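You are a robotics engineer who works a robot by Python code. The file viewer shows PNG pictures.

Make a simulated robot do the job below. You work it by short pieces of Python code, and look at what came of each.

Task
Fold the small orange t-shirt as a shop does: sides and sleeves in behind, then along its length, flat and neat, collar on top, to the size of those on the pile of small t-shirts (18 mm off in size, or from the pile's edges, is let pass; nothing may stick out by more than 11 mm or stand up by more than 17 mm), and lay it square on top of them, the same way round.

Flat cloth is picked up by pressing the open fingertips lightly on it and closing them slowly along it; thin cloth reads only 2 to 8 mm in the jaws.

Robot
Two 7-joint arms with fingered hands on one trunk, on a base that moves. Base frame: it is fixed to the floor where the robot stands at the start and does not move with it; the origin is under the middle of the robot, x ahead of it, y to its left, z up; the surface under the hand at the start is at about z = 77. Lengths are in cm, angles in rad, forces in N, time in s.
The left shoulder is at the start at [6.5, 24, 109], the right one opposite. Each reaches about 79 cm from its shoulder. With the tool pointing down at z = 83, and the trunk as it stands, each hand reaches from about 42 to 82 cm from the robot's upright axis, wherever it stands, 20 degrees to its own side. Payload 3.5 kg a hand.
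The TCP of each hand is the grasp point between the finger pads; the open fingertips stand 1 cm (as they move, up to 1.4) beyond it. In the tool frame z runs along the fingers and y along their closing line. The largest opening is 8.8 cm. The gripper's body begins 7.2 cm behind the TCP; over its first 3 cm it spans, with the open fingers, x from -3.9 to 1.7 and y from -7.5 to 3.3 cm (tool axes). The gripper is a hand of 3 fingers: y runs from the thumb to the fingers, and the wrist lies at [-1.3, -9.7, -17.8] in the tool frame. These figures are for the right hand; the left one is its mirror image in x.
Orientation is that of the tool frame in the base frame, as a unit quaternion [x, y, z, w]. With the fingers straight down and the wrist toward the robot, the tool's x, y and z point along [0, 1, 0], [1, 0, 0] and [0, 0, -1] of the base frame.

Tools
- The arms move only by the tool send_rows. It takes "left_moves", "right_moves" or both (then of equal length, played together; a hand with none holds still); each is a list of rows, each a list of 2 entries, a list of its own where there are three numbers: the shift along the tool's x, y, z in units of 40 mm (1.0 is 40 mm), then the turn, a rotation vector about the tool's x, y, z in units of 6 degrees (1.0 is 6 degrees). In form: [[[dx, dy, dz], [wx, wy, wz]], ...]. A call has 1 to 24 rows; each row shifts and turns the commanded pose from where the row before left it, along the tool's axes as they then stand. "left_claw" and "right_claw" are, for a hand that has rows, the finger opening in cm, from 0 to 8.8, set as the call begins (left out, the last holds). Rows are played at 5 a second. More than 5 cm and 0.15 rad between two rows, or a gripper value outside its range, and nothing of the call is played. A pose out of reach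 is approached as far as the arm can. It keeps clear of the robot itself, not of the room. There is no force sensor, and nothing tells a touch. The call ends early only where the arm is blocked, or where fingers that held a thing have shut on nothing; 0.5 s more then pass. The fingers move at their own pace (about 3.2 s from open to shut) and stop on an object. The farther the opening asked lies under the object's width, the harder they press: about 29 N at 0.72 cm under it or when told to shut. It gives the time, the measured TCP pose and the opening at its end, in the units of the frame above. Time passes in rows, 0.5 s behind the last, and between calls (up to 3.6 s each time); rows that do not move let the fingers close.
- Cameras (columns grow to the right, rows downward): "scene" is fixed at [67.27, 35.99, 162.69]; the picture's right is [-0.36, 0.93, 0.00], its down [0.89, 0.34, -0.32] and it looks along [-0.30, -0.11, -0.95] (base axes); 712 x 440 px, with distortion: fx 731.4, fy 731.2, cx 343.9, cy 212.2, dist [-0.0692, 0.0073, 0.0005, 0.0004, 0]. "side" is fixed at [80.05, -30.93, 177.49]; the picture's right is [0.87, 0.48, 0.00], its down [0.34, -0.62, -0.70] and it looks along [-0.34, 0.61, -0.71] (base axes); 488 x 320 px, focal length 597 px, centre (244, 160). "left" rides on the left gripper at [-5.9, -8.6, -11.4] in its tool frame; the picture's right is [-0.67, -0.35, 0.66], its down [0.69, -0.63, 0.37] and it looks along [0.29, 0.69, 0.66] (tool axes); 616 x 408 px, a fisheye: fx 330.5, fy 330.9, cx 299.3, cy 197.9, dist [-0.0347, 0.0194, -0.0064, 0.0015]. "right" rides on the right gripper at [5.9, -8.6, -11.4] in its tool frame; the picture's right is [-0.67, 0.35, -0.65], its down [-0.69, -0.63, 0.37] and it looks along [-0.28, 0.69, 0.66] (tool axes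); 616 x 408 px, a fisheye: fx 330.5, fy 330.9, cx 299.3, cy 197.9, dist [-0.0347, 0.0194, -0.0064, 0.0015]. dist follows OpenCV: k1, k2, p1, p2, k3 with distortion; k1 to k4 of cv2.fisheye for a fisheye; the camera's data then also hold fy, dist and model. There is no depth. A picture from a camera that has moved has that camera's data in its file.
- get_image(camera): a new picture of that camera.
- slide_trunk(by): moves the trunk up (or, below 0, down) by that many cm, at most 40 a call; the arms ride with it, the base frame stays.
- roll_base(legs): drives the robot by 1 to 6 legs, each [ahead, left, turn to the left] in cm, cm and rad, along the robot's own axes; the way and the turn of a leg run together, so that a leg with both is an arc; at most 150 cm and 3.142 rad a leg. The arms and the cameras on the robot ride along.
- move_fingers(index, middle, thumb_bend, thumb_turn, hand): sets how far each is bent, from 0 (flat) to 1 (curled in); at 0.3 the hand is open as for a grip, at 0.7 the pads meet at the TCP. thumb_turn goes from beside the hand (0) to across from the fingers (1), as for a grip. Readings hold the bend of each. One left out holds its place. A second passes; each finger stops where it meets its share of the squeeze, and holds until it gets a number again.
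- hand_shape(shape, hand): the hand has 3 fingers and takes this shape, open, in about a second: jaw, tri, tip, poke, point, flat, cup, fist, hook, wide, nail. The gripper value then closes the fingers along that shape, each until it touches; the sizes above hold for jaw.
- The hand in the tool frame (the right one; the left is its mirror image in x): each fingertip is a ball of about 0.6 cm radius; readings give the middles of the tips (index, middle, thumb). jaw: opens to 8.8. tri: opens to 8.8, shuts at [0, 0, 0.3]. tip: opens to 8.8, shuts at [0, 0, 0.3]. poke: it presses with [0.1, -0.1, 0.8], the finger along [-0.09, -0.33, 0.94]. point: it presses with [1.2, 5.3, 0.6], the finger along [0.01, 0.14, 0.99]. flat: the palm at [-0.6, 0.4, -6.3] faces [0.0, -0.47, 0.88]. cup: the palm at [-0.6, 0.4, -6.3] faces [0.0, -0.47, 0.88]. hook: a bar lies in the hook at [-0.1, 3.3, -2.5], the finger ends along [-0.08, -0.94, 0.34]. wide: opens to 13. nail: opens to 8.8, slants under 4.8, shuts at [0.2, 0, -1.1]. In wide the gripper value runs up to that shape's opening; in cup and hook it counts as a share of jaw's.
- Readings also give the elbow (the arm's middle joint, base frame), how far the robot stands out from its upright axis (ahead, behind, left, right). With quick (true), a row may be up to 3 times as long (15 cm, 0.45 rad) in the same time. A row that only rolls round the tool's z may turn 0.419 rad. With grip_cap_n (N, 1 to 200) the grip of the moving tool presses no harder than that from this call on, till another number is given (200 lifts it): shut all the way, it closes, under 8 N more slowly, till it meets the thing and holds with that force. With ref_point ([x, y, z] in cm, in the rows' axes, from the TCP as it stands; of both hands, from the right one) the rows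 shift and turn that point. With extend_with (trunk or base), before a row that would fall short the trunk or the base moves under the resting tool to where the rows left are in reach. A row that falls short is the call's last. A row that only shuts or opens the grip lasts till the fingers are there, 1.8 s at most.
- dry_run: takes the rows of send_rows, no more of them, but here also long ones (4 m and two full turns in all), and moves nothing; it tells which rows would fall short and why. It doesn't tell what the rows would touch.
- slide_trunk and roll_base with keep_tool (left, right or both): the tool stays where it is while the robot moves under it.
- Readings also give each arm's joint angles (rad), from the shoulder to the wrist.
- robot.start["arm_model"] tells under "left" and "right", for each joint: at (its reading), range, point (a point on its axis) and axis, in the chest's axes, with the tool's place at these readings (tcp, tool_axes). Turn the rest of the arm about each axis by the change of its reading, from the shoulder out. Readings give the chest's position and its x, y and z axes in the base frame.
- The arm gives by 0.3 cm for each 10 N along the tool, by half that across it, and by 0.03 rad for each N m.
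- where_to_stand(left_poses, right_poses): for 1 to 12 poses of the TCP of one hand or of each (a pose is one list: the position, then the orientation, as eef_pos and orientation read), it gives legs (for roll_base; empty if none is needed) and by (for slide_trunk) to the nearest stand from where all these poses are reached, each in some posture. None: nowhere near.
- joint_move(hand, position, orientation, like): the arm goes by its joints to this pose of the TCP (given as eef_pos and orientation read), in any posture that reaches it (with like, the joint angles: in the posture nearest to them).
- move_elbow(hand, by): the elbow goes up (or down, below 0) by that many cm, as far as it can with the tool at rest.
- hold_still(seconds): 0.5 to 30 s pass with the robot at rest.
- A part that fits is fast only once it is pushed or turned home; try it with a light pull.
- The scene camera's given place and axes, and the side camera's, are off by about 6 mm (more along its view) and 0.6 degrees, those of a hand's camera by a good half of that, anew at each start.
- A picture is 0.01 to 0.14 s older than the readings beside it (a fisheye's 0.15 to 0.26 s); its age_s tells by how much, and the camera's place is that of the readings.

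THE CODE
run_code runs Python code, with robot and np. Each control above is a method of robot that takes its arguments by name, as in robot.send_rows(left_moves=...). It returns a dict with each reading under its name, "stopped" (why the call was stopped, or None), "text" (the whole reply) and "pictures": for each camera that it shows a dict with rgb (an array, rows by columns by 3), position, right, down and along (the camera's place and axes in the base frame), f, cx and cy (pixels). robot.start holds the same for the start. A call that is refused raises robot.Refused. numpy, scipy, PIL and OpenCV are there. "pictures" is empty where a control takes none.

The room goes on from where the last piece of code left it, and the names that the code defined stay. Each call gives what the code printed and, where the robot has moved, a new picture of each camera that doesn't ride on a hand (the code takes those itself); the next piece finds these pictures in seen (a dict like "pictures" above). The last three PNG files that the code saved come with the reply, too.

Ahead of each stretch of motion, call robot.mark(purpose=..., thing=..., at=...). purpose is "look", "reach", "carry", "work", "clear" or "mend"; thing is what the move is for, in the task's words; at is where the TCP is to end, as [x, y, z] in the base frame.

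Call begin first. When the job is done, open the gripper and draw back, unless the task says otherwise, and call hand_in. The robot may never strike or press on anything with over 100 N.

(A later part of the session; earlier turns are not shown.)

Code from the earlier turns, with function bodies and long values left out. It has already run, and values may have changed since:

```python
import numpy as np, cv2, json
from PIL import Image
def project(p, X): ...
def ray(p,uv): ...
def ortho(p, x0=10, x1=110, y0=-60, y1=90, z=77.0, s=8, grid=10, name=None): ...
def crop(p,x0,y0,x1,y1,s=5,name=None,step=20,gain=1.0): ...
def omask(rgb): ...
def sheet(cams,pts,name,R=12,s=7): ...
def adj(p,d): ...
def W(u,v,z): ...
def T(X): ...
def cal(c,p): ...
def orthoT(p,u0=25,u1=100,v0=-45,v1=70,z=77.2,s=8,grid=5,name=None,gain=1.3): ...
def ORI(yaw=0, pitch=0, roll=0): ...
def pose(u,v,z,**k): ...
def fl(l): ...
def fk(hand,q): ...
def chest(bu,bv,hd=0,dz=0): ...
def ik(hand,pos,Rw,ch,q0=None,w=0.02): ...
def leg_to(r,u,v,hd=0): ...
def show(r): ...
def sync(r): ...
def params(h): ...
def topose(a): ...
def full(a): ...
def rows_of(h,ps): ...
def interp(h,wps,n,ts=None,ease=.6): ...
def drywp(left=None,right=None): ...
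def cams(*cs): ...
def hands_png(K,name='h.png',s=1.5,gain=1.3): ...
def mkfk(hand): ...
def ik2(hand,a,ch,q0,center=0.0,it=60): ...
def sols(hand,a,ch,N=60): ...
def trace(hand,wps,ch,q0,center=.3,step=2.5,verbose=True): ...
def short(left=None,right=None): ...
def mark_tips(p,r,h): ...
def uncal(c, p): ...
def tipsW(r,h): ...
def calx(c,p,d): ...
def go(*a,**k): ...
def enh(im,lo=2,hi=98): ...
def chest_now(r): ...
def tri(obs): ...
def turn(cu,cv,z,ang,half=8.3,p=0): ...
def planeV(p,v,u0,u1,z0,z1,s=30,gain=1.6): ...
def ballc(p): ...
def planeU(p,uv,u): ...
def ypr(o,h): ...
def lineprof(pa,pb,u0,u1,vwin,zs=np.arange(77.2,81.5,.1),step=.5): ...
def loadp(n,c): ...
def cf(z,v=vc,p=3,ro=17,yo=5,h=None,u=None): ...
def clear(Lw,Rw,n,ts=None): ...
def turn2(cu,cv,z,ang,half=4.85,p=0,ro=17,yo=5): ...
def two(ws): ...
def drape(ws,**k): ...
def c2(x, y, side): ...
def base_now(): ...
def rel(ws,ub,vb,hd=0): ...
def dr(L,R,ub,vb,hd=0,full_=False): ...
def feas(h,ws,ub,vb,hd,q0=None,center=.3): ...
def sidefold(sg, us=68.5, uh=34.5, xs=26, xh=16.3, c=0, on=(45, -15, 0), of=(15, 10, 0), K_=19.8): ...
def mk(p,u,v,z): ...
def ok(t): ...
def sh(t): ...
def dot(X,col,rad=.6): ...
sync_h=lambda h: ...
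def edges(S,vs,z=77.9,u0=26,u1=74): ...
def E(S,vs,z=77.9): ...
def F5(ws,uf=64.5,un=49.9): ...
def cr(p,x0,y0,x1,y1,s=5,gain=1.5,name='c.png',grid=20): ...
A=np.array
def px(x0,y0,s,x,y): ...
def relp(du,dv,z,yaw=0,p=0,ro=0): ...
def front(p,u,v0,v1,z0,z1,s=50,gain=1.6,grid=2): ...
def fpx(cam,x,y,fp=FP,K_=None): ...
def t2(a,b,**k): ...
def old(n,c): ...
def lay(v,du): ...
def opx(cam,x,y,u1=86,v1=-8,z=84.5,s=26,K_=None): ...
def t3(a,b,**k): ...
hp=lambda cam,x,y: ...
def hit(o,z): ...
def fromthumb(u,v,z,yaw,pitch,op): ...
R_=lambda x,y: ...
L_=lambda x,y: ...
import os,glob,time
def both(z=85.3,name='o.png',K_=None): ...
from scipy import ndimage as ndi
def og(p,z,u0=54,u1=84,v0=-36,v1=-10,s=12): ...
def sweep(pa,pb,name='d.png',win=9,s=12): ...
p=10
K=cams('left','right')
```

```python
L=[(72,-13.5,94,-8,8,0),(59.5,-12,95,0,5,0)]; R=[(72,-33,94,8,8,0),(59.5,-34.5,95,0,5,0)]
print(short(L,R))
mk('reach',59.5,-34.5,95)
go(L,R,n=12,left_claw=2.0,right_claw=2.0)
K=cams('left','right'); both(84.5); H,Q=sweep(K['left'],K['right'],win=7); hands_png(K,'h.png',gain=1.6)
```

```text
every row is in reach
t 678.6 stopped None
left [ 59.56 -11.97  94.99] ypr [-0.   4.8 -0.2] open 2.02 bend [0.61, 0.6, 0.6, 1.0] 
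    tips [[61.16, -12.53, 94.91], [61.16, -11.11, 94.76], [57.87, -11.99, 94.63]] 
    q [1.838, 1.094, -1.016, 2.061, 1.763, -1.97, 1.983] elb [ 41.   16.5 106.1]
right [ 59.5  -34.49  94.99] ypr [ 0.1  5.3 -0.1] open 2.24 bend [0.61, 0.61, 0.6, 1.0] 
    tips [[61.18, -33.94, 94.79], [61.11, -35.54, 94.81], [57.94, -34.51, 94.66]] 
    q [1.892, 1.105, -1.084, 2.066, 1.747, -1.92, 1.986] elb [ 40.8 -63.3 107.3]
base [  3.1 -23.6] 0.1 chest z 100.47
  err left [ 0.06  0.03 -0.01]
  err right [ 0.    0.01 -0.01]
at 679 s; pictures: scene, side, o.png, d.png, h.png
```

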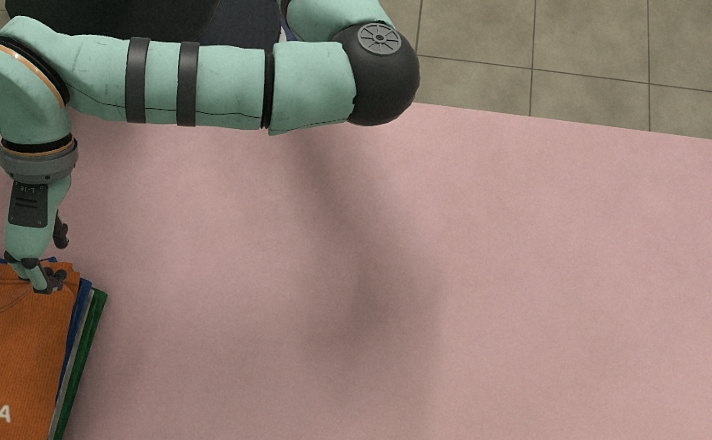

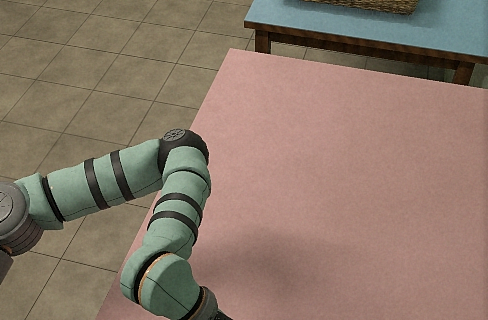

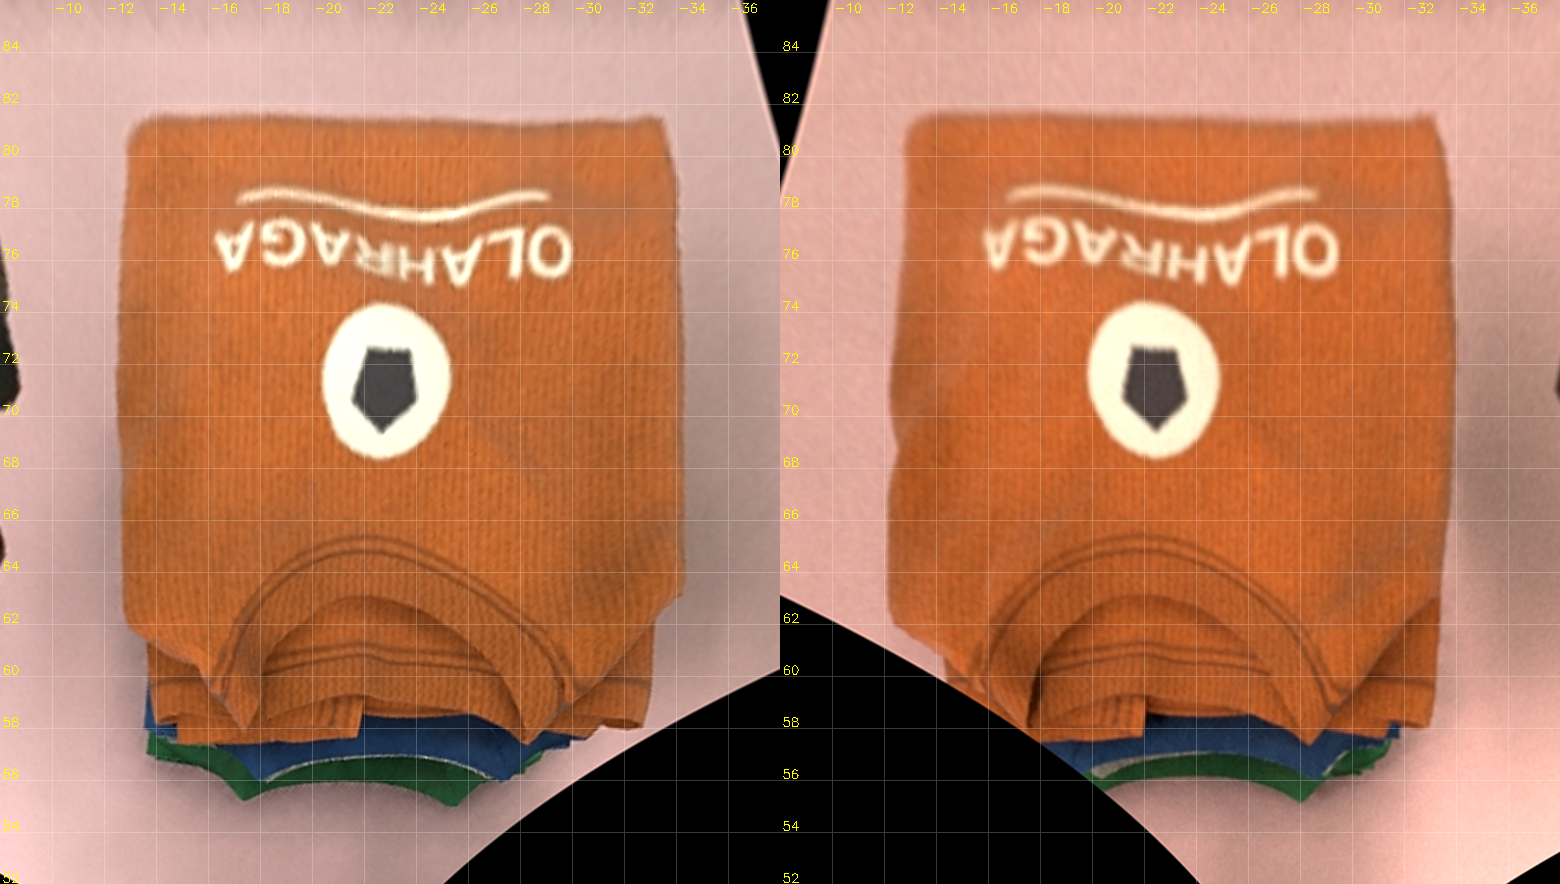

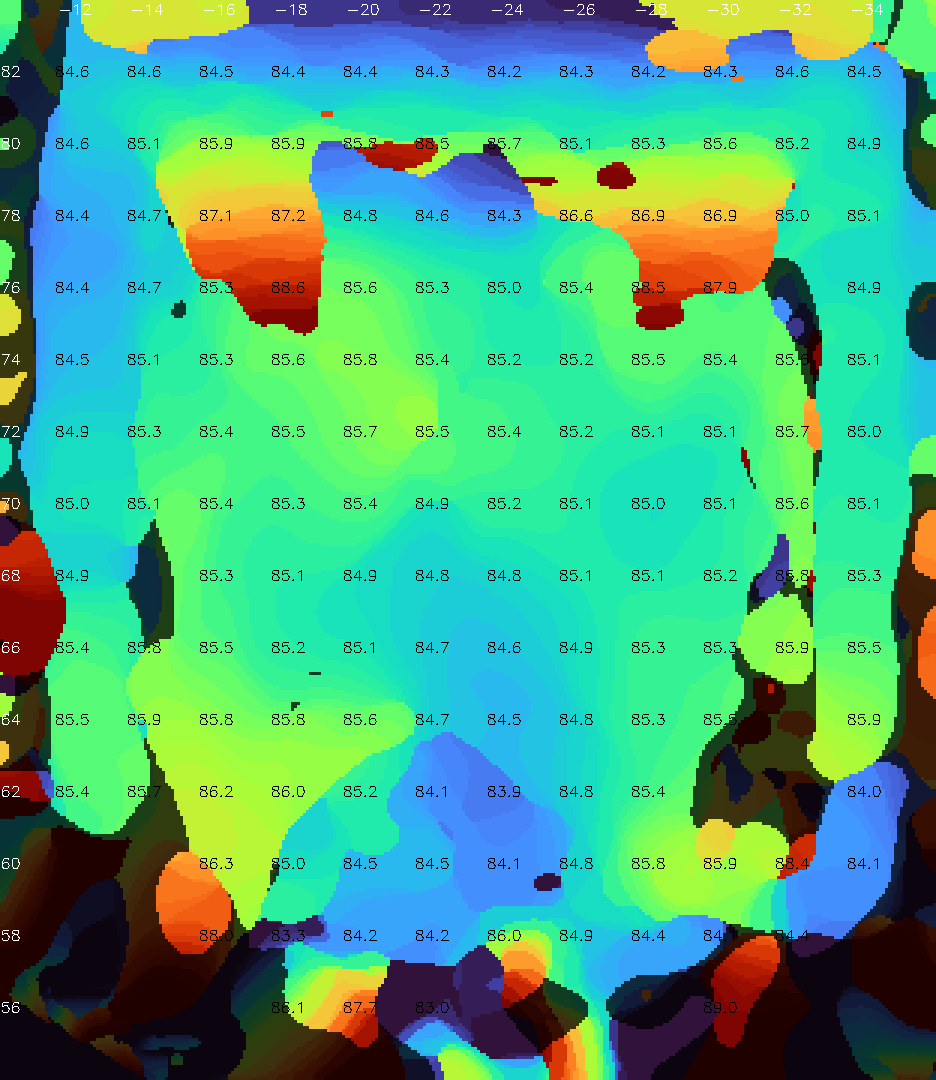

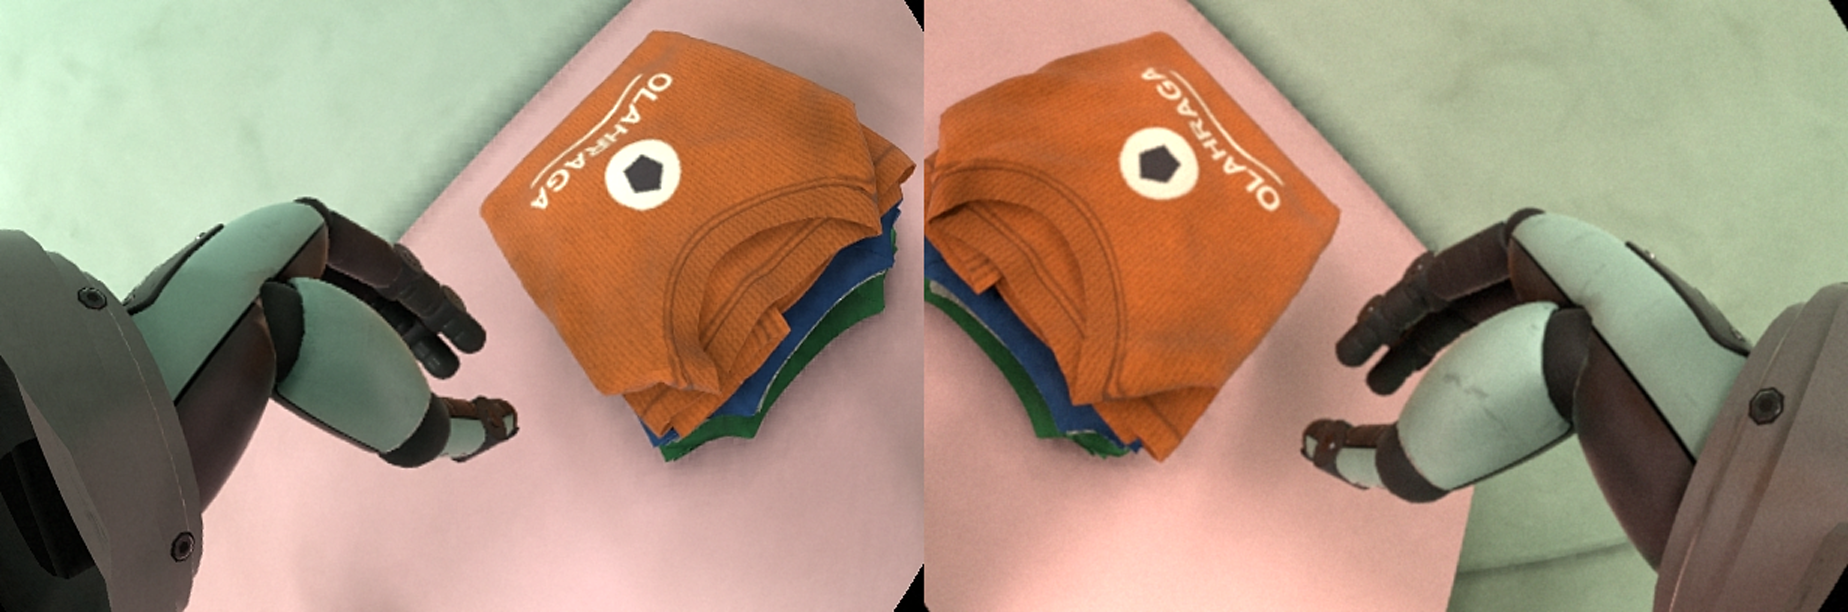

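```python
KG=K
def outline(K,z=85.0,s=26):
    out={}
    for c in('left','right'):
        im=orthoT(K[c],52,86,-38,-8,z=z,s=s,grid=0,gain=1).astype(float)
        f=(im[...,0]-im[...,2])/(im.sum(2)+10)
        fo=np.median(f[int(18*s):int(20*s),int(8*s):int(10*s)]); fb=np.median(f[int(10*s):int(14*s),int(2.5*s):int(3.5*s)])
        m=f>(fo+fb)/2; lab,n=ndi.label(m); m=ndi.binary_fill_holes(lab==lab[int(19*s),int(9*s)])
        us=np.arange(59,81,2.); Ls=[];Rs=[]
        for u in us:
            j=np.where(m[int((86-u)*s)])[0]; Ls.append(-8-j[0]/s); Rs.append(-8-(j[-1]+1)/s)
        vs=np.arange(-14.5,-33,-2.); Fs=[];Ns=[]
        for v in vs:
            i=np.where(m[:,int((-8-v)*s)])[0]; Fs.append(86-i[0]/s); Ns.append(86-(i[-1]+1)/s)
        print(c,np.round(T(K[c]['position']),1)); print(' u',us); print(' L',np.round(Ls,2)); print(' R',np.round(Rs,2)); print(' v',vs); print(' F',np.round(Fs,2)); print(' N',np.round(Ns,2))
outline(K)
for n,a,b in [('Rcorner',(684,597),(1439,598)),('Lcorner',(127,625),(894,624)),('R stitch end',(566,702),(1338,708)),('L stitch end',(218,695),(982,692)),('Rtip',(526,744),(1309,744)),('Ltip',(249,729),(1031,730)),('FR',(661,118),(1433,117)),('hemR',(643,727),(1430,727)),('ball',(384,390),(1155,390))]:
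    print(n,t3(a,b))
im=cr(K['left'],370,180,520,310,s=6,gain=1.8); im2=cr(K['right'],60,190,210,320,s=6,gain=1.8)
Image.fromarray(np.hstack([im,im2])).save('c.png')
im=cr(K['left'],480,40,616,170,s=6,gain=1.8); im2=cr(K['right'],0,40,136,170,s=6,gain=1.8)
Image.fromarray(np.hstack([im,im2])).save('c2.png')
```

```text
left [ 49.6 -17.8 105.9]
 u [59. 61. 63. 65. 67. 69. 71. 73. 75. 77. 79.]
 L [-13.96 -13.77 -12.85 -12.85 -12.92 -12.73 -12.65 -12.77 -12.85 -12.96
 -13.08]
 R [-32.62 -32.77 -33.81 -33.81 -33.85 -33.81 -33.81 -33.81 -33.65 -33.58
 -33.42]
 v [-14.5 -16.5 -18.5 -20.5 -22.5 -24.5 -26.5 -28.5 -30.5 -32.5]
 F [80.62 80.69 80.73 80.58 80.54 80.54 80.42 80.35 80.5  80.62]
 N [58.04 57.23 57.35 57.42 58.27 58.27 58.08 57.69 57.65 58.5 ]
right [ 50.4 -28.7 105.4]
 u [59. 61. 63. 65. 67. 69. 71. 73. 75. 77. 79.]
 L [-15.54 -14.   -12.58 -12.62 -12.69 -12.88 -12.73 -13.   -13.19 -13.31
 -13.31]
 R [-33.08 -33.19 -33.27 -33.42 -33.62 -33.69 -33.77 -33.77 -33.65 -33.65
 -33.42]
 v [-14.5 -16.5 -18.5 -20.5 -22.5 -24.5 -26.5 -28.5 -30.5 -32.5]
 F [80.73 80.73 80.77 80.62 80.58 80.54 80.42 80.38 80.46 80.62]
 N [60.65 58.35 57.35 57.38 58.27 58.27 58.23 57.35 57.58 57.81]
Rcorner (array([ 61.94, -32.96,  86.25]), [0.1, 0.1])
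Lcorner (array([ 61.48, -13.08,  85.38]), [0.4, 0.3])
R stitch end (array([ 58.65, -29.43,  85.07]), [1.3, 1.5])
L stitch end (array([ 58.86, -16.45,  85.57]), [1.0, 0.9])
Rtip (array([ 57.47, -28.34,  84.27]), [0.0, 0.1])
Ltip (array([ 57.99, -17.58,  84.36]), [0.3, 0.3])
FR (array([ 80.57, -32.98,  85.11]), [0.1, 0.1])
hemR (array([ 58.25, -33.11,  83.95]), [0.1, 0.1])
ball (array([ 70.36, -22.62,  85.15]), [0.0, 0.0])
at 679 s; pictures: c.png, c2.png
```

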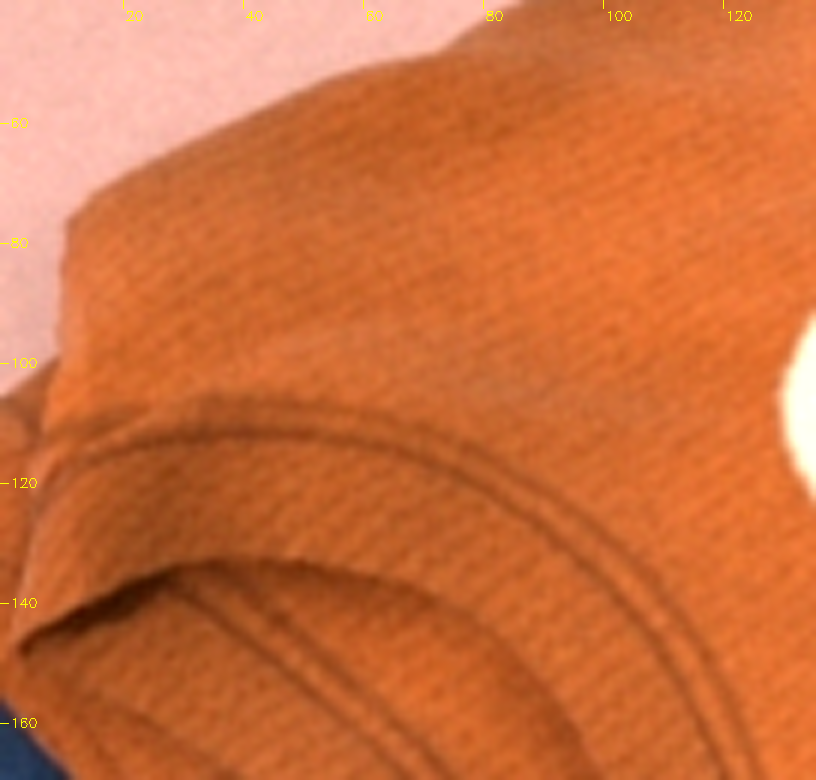

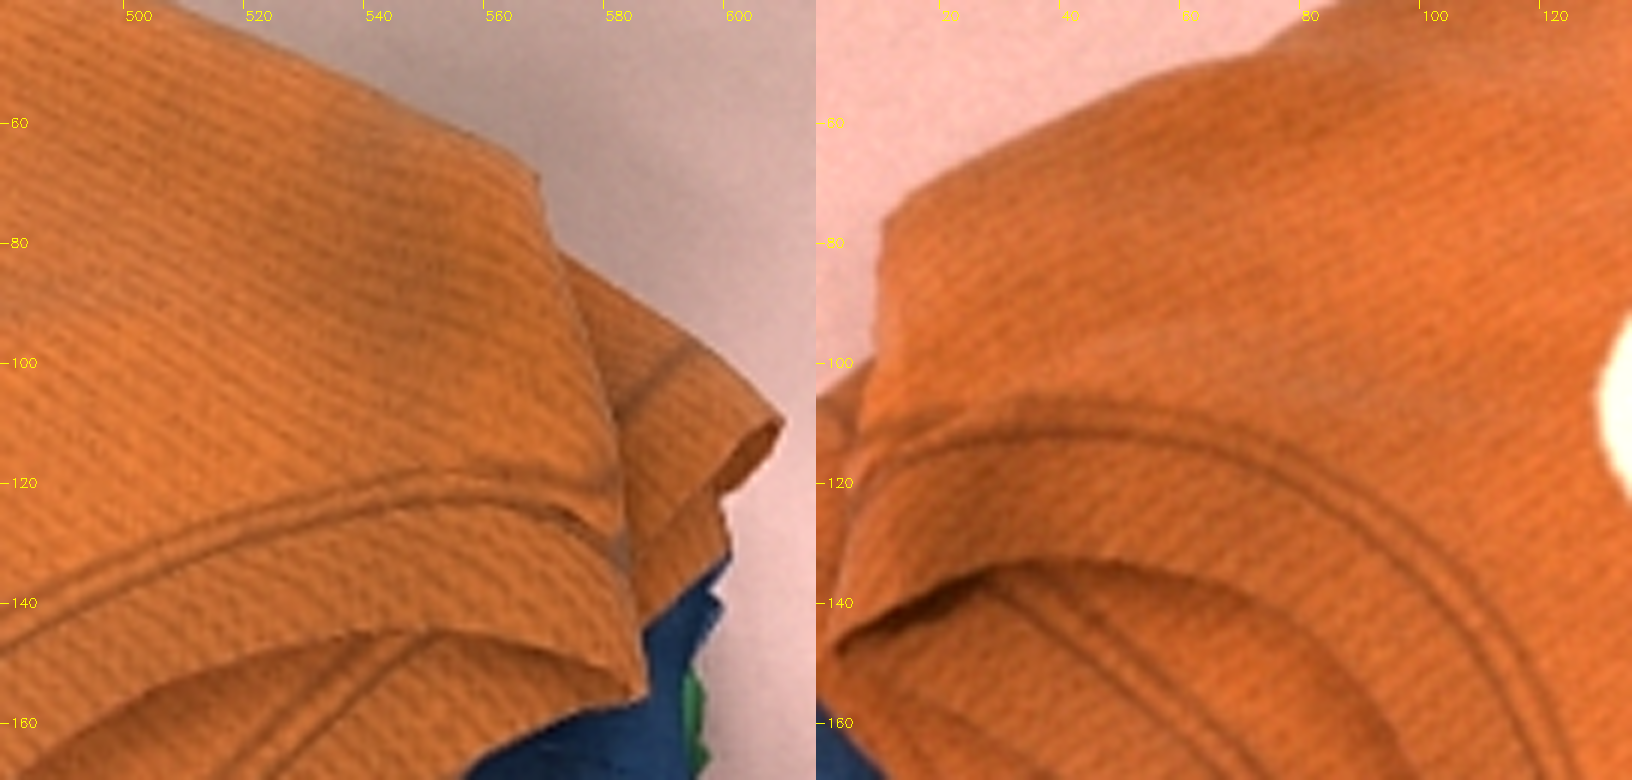

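```python
import json
PD='/workdir/runs/start0/pics/'
print(open(PD+'998_left.json').read()[:600])
cands=[]
for f in os.listdir(PD):
    if f.endswith('.json') and ('left' in f or 'right' in f):
        j=json.load(open(PD+f)); P=T(A(j['position']))
        if 35<P[0]<85 and -45<P[1]<0 and P[2]>98:
            im=np.array(Image.open(PD+f[:-5]+'.png').convert('RGB')).astype(int)
            nb=((im[...,2]>im[...,0]*1.4)&(im[...,2]>im[...,1]*1.1)&(im[...,2]>30)).sum()
            cands.append((nb,f,np.round(P,1).tolist()))
cands.sort(reverse=True); print(*cands[:16],sep='\n')
```

```text
{"position": [52.5, 32.92, 93.0], "right": [-0.7303, 0.1862, -0.6573], "down": [0.5237, 0.7704, -0.3636], "along": [0.4387, -0.6098, -0.6601], "f": 330.5, "cx": 299.3, "cy": 197.9, "fy": 330.9, "dist": [-0.0347, 0.0194, -0.0064, 0.0015], "model": "fisheye", "age_s": 0.192}
(np.int64(26422), '256_right.json', [49.8, -23.8, 99.0])
(np.int64(24785), '717_right.json', [53.0, -25.8, 100.8])
(np.int64(24707), '711_right.json', [52.9, -25.8, 100.8])
(np.int64(24363), '607_right.json', [52.9, -25.9, 100.8])
(np.int64(22862), '606_left.json', [52.8, -20.3, 100.8])
(np.int64(22382), '737_right.json', [52.3, -13.5, 102.4])
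(np.int64(13204), '255_left.json', [61.4, -17.3, 107.9])
(np.int64(13185), '252_left.json', [61.4, -17.3, 107.9])
(np.int64(13181), '247_left.json', [61.4, -17.3, 107.9])
(np.int64(12901), '259_left.json', [61.4, -17.3, 107.9])
(np.int64(12723), '722_right.json', [50.4, -15.4, 104.4])
(np.int64(12389), '1217_left.json', [62.2, -21.6, 101.0])
(np.int64(11254), '253_right.json', [46.4, -27.0, 107.3])
(np.int64(11252), '248_right.json', [46.4, -27.0, 107.3])
(np.int64(9769), '263_left.json', [59.9, -15.8, 112.9])
(np.int64(9030), '272_left.json', [61.0, -13.7, 115.4])
at 679 s; pictures: none, as the robot has not moved
```

```python
def loadpic(n):
    j=json.load(open(PD+n+'.json')); p={k:(A(v,float) if isinstance(v,list) else v) for k,v in j.items()}
    p['rgb']=np.array(Image.open(PD+n+'.png').convert('RGB')); return cal(n.split('_')[1],p)
poly=[(80.6,-13.6),(79,-13.1),(75,-12.85),(71,-12.7),(63,-12.85),(61.5,-13.1),(58.2,-13.9),(57.5,-15),(57.5,-21.7),(58.4,-22),(57.4,-28.3),(58.2,-33.1),(63,-33.25),(71,-33.8),(77,-33.65),(80.6,-33)]
ims=[]
for n in('255_left','253_right'):
    im=orthoT(loadpic(n),52,86,-38,-8,z=82.7,s=26,grid=2,gain=2.2)
    cv2.polylines(im,[A([[(-8-v)*26,(86-u)*26] for u,v in poly],np.int32)],True,(255,140,0),1); ims.append(im)
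Image.fromarray(np.hstack(ims)).save('a.png')
```

```text
at 679 s; pictures: a.png
```

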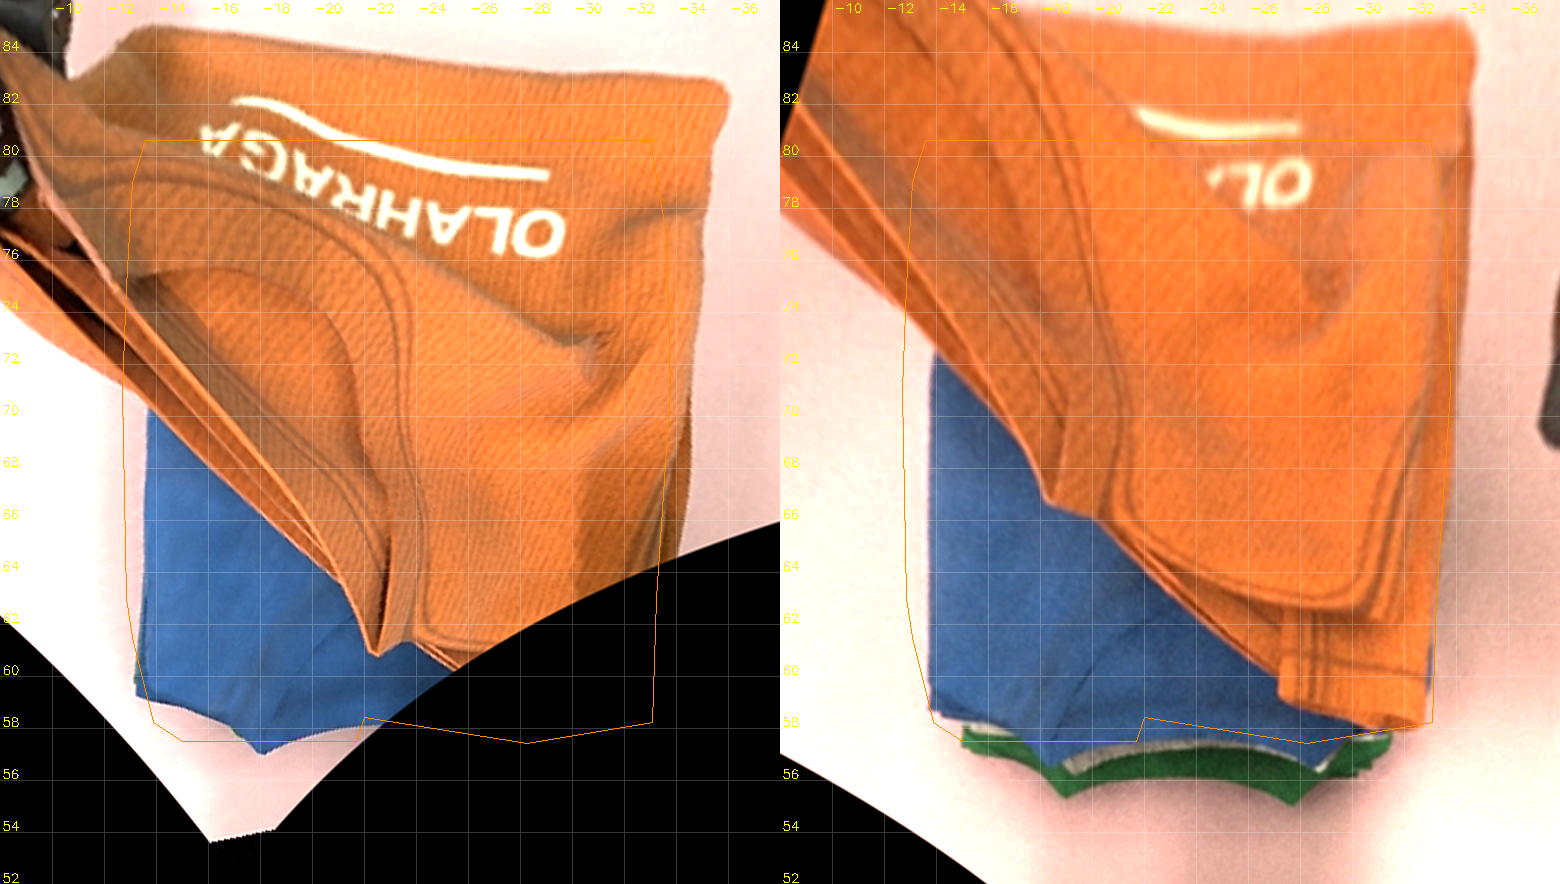

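```python
cands=[]
G=A([W(u,v,82.8) for u in np.arange(59,81,2) for v in np.arange(-32.5,-13.5,2)])
for f in os.listdir(PD):
    if f.endswith('.json') and ('left' in f or 'right' in f):
        j=json.load(open(PD+f)); P=T(A(j['position']))
        if 25<P[0]<95 and -55<P[1]<15 and P[2]>94:
            p=loadpic(f[:-5]); uv=project(p,G); ok=(uv[:,0]>0)&(uv[:,0]<615)&(uv[:,1]>0)&(uv[:,1]<407)
            c=p['rgb'][uv[ok,1].astype(int),uv[ok,0].astype(int)].astype(int)
            cands.append((int((c[:,2]>c[:,0]*1.3).sum()),f[:-5],np.round(P,1).tolist()))
cands.sort(reverse=True); print(len(G),*cands[:20],sep='\n')
```

```text
110
(92, '1138_right', [36.6, 3.8, 109.6])
(77, '782_right', [45.9, 9.8, 105.6])
(77, '1204_right', [29.2, 8.2, 108.7])
(70, '003_right', [38.1, 5.9, 120.9])
(70, '000_right', [38.1, 5.9, 120.9])
(57, '789_right', [36.2, 9.9, 127.0])
(47, '307_left', [52.7, -7.9, 125.4])
(46, '907_right', [47.4, 11.6, 99.4])
(45, '273_right', [50.4, -23.9, 95.5])
(45, '268_right', [50.4, -23.9, 95.5])
(43, '264_right', [50.4, -23.9, 95.6])
(40, '038_right', [38.0, 6.1, 113.0])
(34, '521_right', [44.5, -26.1, 120.5])
(33, '520_left', [44.7, -19.4, 120.6])
(32, '256_right', [49.8, -23.8, 99.0])
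(31, '260_right', [50.4, -23.9, 95.6])
(30, '737_right', [52.3, -13.5, 102.4])
(29, '759_right', [40.4, 13.3, 95.0])
(28, '272_left', [61.0, -13.7, 115.4])
(28, '267_left', [61.0, -13.7, 115.4])
at 679 s; pictures: none, as the robot has not moved
```

```python
ims=[]
for n in('1138_right','003_right','307_left','521_right'):
    im=orthoT(loadpic(n),52,86,-38,-8,z=82.8,s=20,grid=2,gain=1.9)
    cv2.polylines(im,[A([[(-8-v)*20,(86-u)*20] for u,v in poly],np.int32)],True,(255,140,0),1); ims.append(im)
Image.fromarray(np.vstack([np.hstack(ims[:2]),np.hstack(ims[2:])])).save('a.png')
```

```text
at 679 s; pictures: a.png
```

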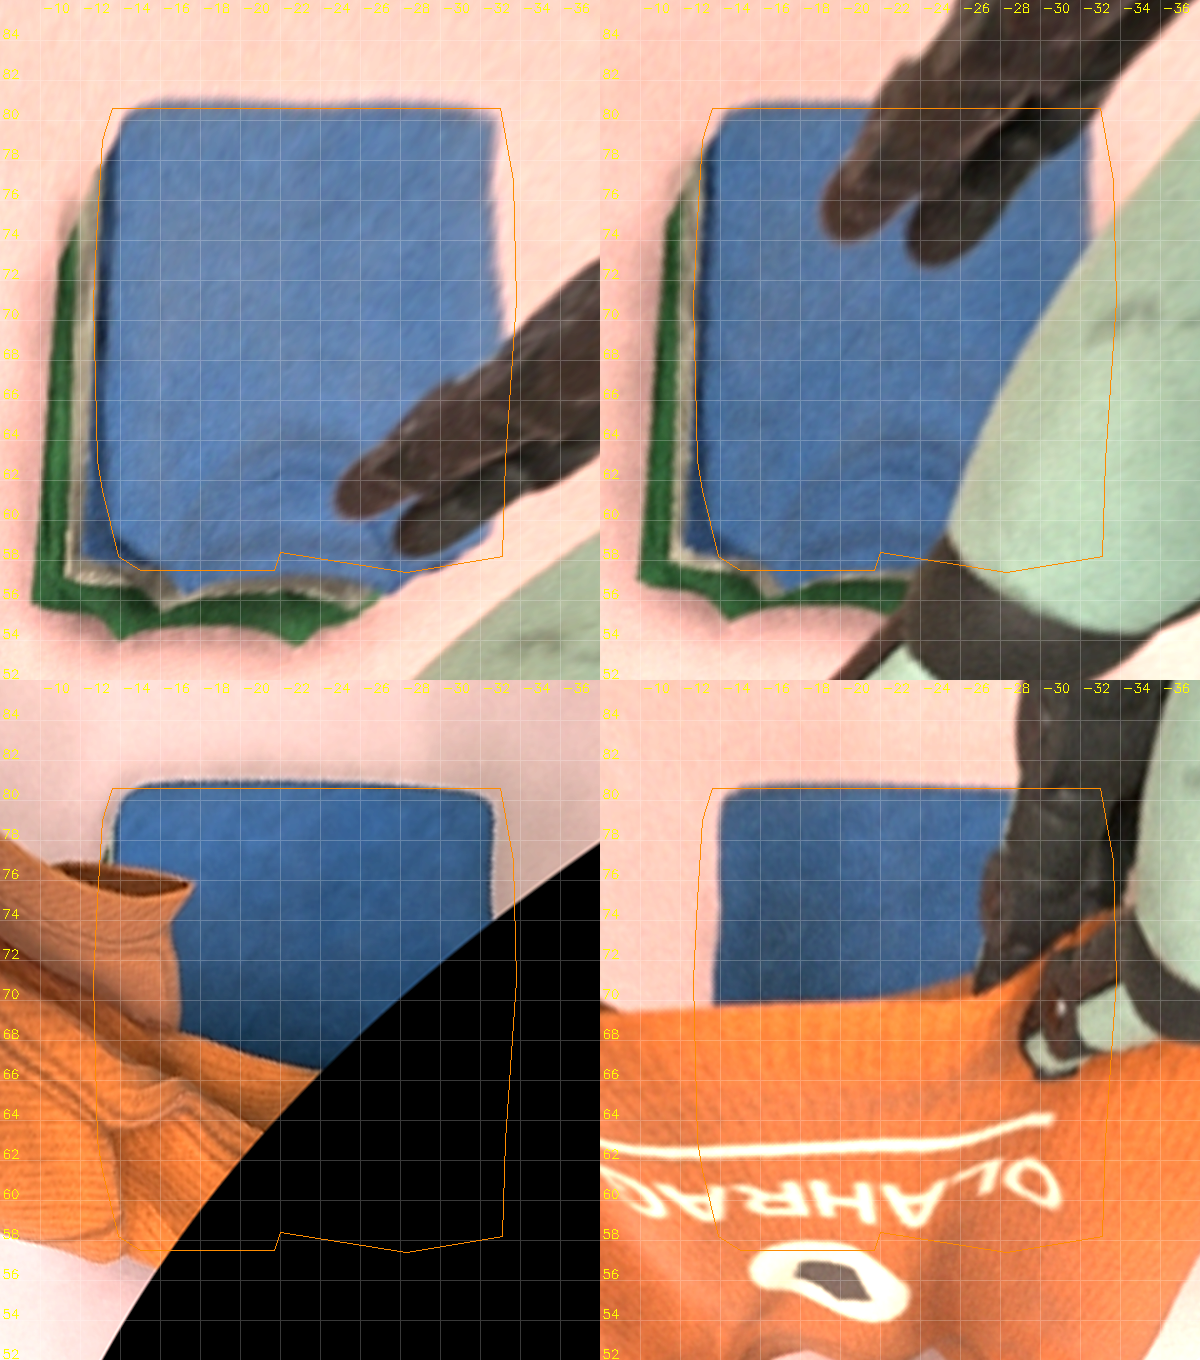

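```python
L=[(68.5,-10.6,90,4,2,0),(69.5,-11.0,86.2,4,0,0),(69.5,-11.4,85.25,4,0,0)]
R=[(70,-35.9,90,-4,2,0),(71.3,-35.5,86.2,-4,0,0),(71.3,-35.1,85.25,-4,0,0)]
L2=[(69.5,-12.2,85.15,4,0,0),(69.5,-13.05,84.8,4,0,0)]; R2=[(71.3,-34.3,85.15,-4,0,0),(71.3,-33.45,84.8,-4,0,0)]
print(short(L+L2,R+R2))
mk('reach',*R[-1][:3])
go(L,R,n=12,left_claw=6.0,right_claw=6.0)
K=cams('left','right'); both(85); hands_png(K,'h.png',gain=1.6)
```

```text
every row is in reach
t 681.3 stopped None
left [ 69.54 -11.42  85.2 ] ypr [ 4.1 -0.1 -0.1] open 6.02 bend [0.43, 0.42, 0.43, 0.99] 
    tips [[73.08, -11.67, 84.91], [73.08, -10.29, 84.85], [65.9, -11.67, 84.92]] 
    q [1.655, 0.89, -1.044, 1.632, 1.47, -1.742, 1.688] elb [43.5 12.9 99.4]
right [ 71.32 -35.04  85.29] ypr [-3.7  0.1 -0.1] open 5.82 bend [0.43, 0.43, 0.43, 0.99] 
    tips [[74.93, -34.82, 84.99], [74.88, -36.21, 84.97], [67.59, -34.78, 85.1]] 
    q [1.705, 0.864, -1.101, 1.539, 1.461, -1.665, 1.625] elb [ 44.  -58.7 100.3]
base [  3.1 -23.6] 0.1 chest z 100.47
  err left [ 0.04 -0.02 -0.05]
  err right [0.02 0.06 0.04]
at 681 s; pictures: scene, side, o.png, h.png
```

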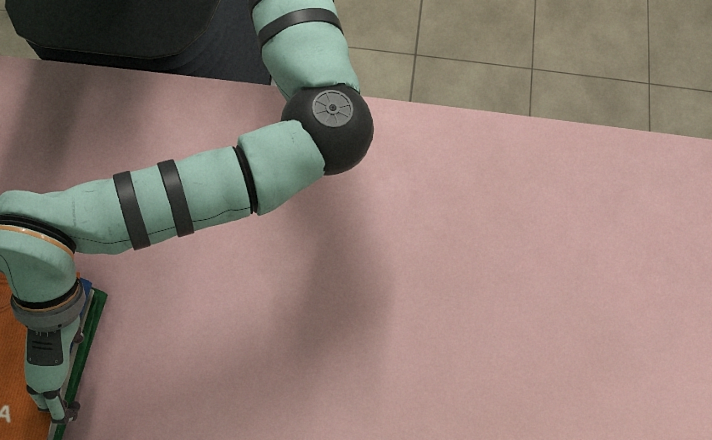

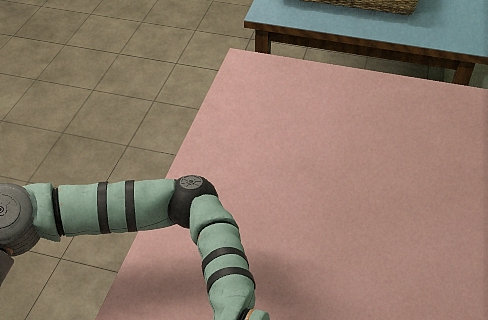

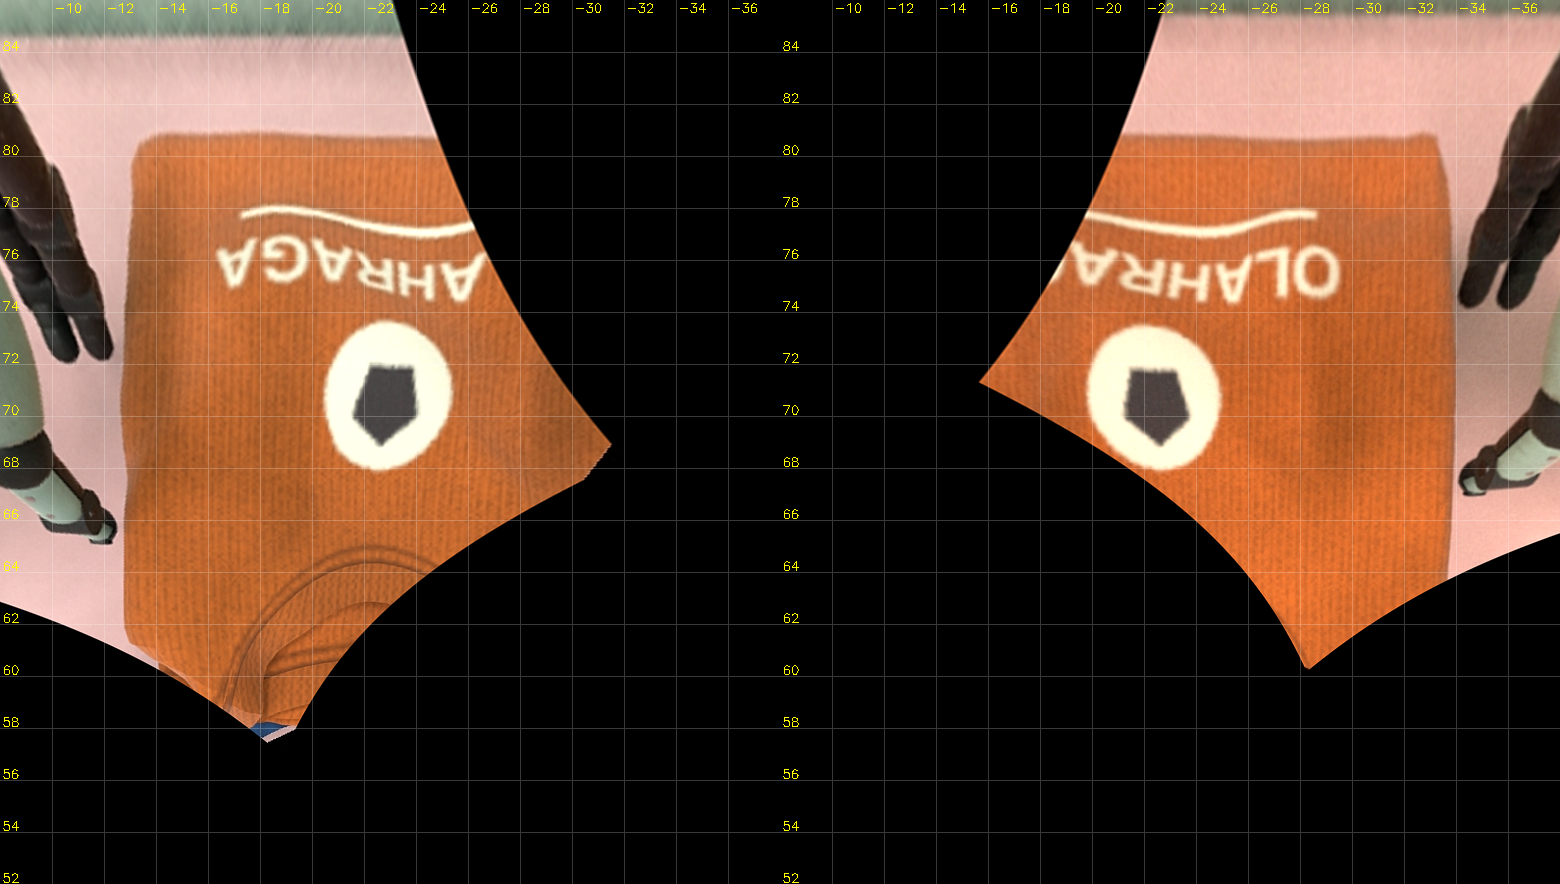

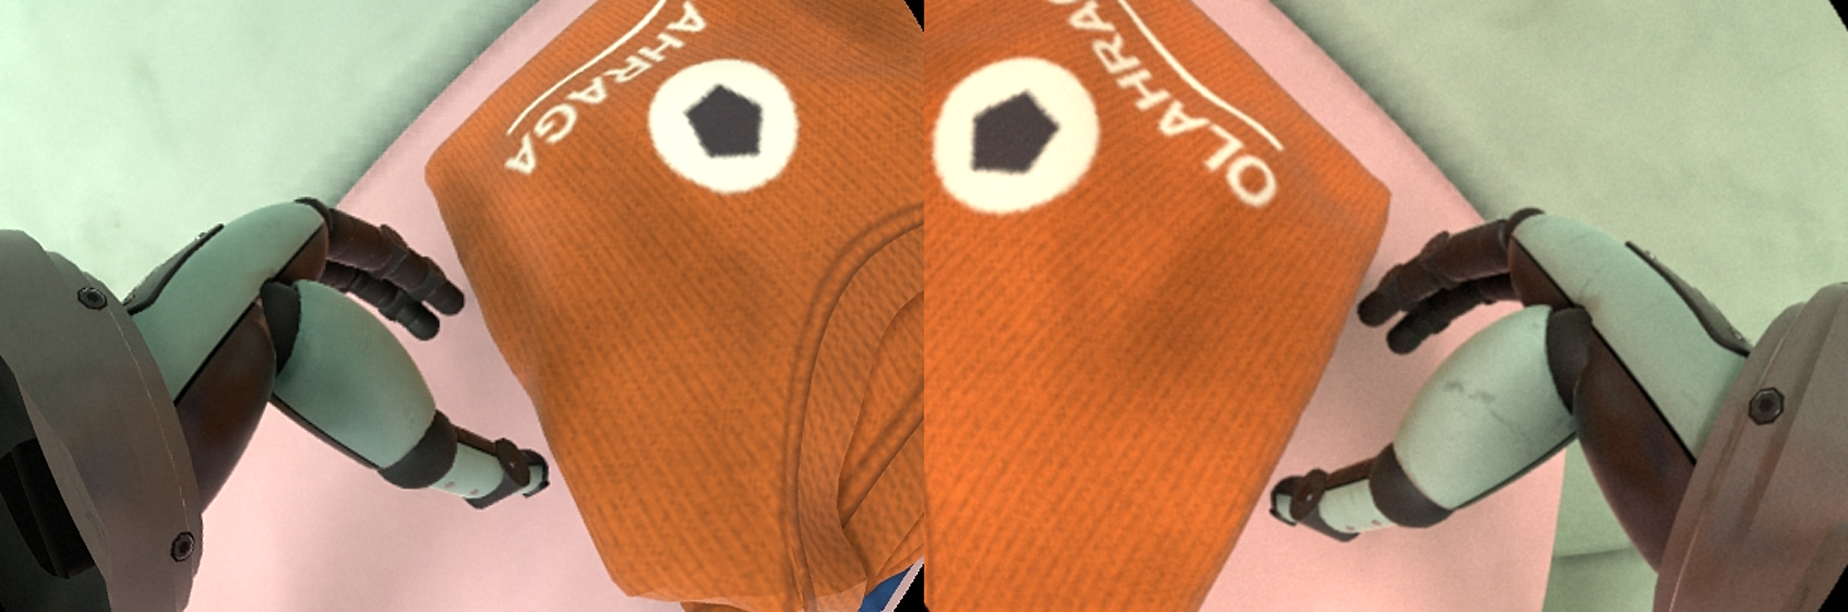

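```python
KS0=K
L2=[(69.5,-11.9,85.1,4,-3,0),(69.5,-13.0,84.85,4,-3,0)]; R2=[(71.3,-34.6,85.25,-4,0,0),(71.3,-33.45,84.95,-4,0,0)]
mk('work',*R2[-1][:3])
go(L2,R2,n=8,hold=2)
K=cams('left','right'); both(85); H,Q=sweep(K['left'],K['right'],win=7); hands_png(K,'h.png',gain=1.6)
```

```text
t 683.8 stopped None
left [ 69.58 -12.99  84.78] ypr [ 4.2 -3.   0.1] open 6.02 bend [0.43, 0.42, 0.43, 0.99] 
    tips [[73.11, -13.24, 84.31], [73.1, -11.86, 84.25], [65.94, -13.25, 84.68]] 
    q [1.681, 0.833, -1.056, 1.562, 1.517, -1.768, 1.684] elb [44.3 11.2 99.4]
right [ 71.35 -33.44  84.98] ypr [-3.7  0.1 -0.1] open 6.08 bend [0.42, 0.43, 0.43, 0.99] 
    tips [[74.99, -33.32, 84.57], [74.91, -34.61, 84.66], [67.61, -33.18, 84.79]] 
    q [1.717, 0.82, -1.112, 1.517, 1.45, -1.674, 1.649] elb [ 44.5 -57.4 100.1]
base [  3.1 -23.6] 0.1 chest z 100.47
  err left [ 0.08  0.01 -0.07]
  err right [0.05 0.01 0.03]
at 684 s; pictures: scene, side, o.png, d.png, h.png
```

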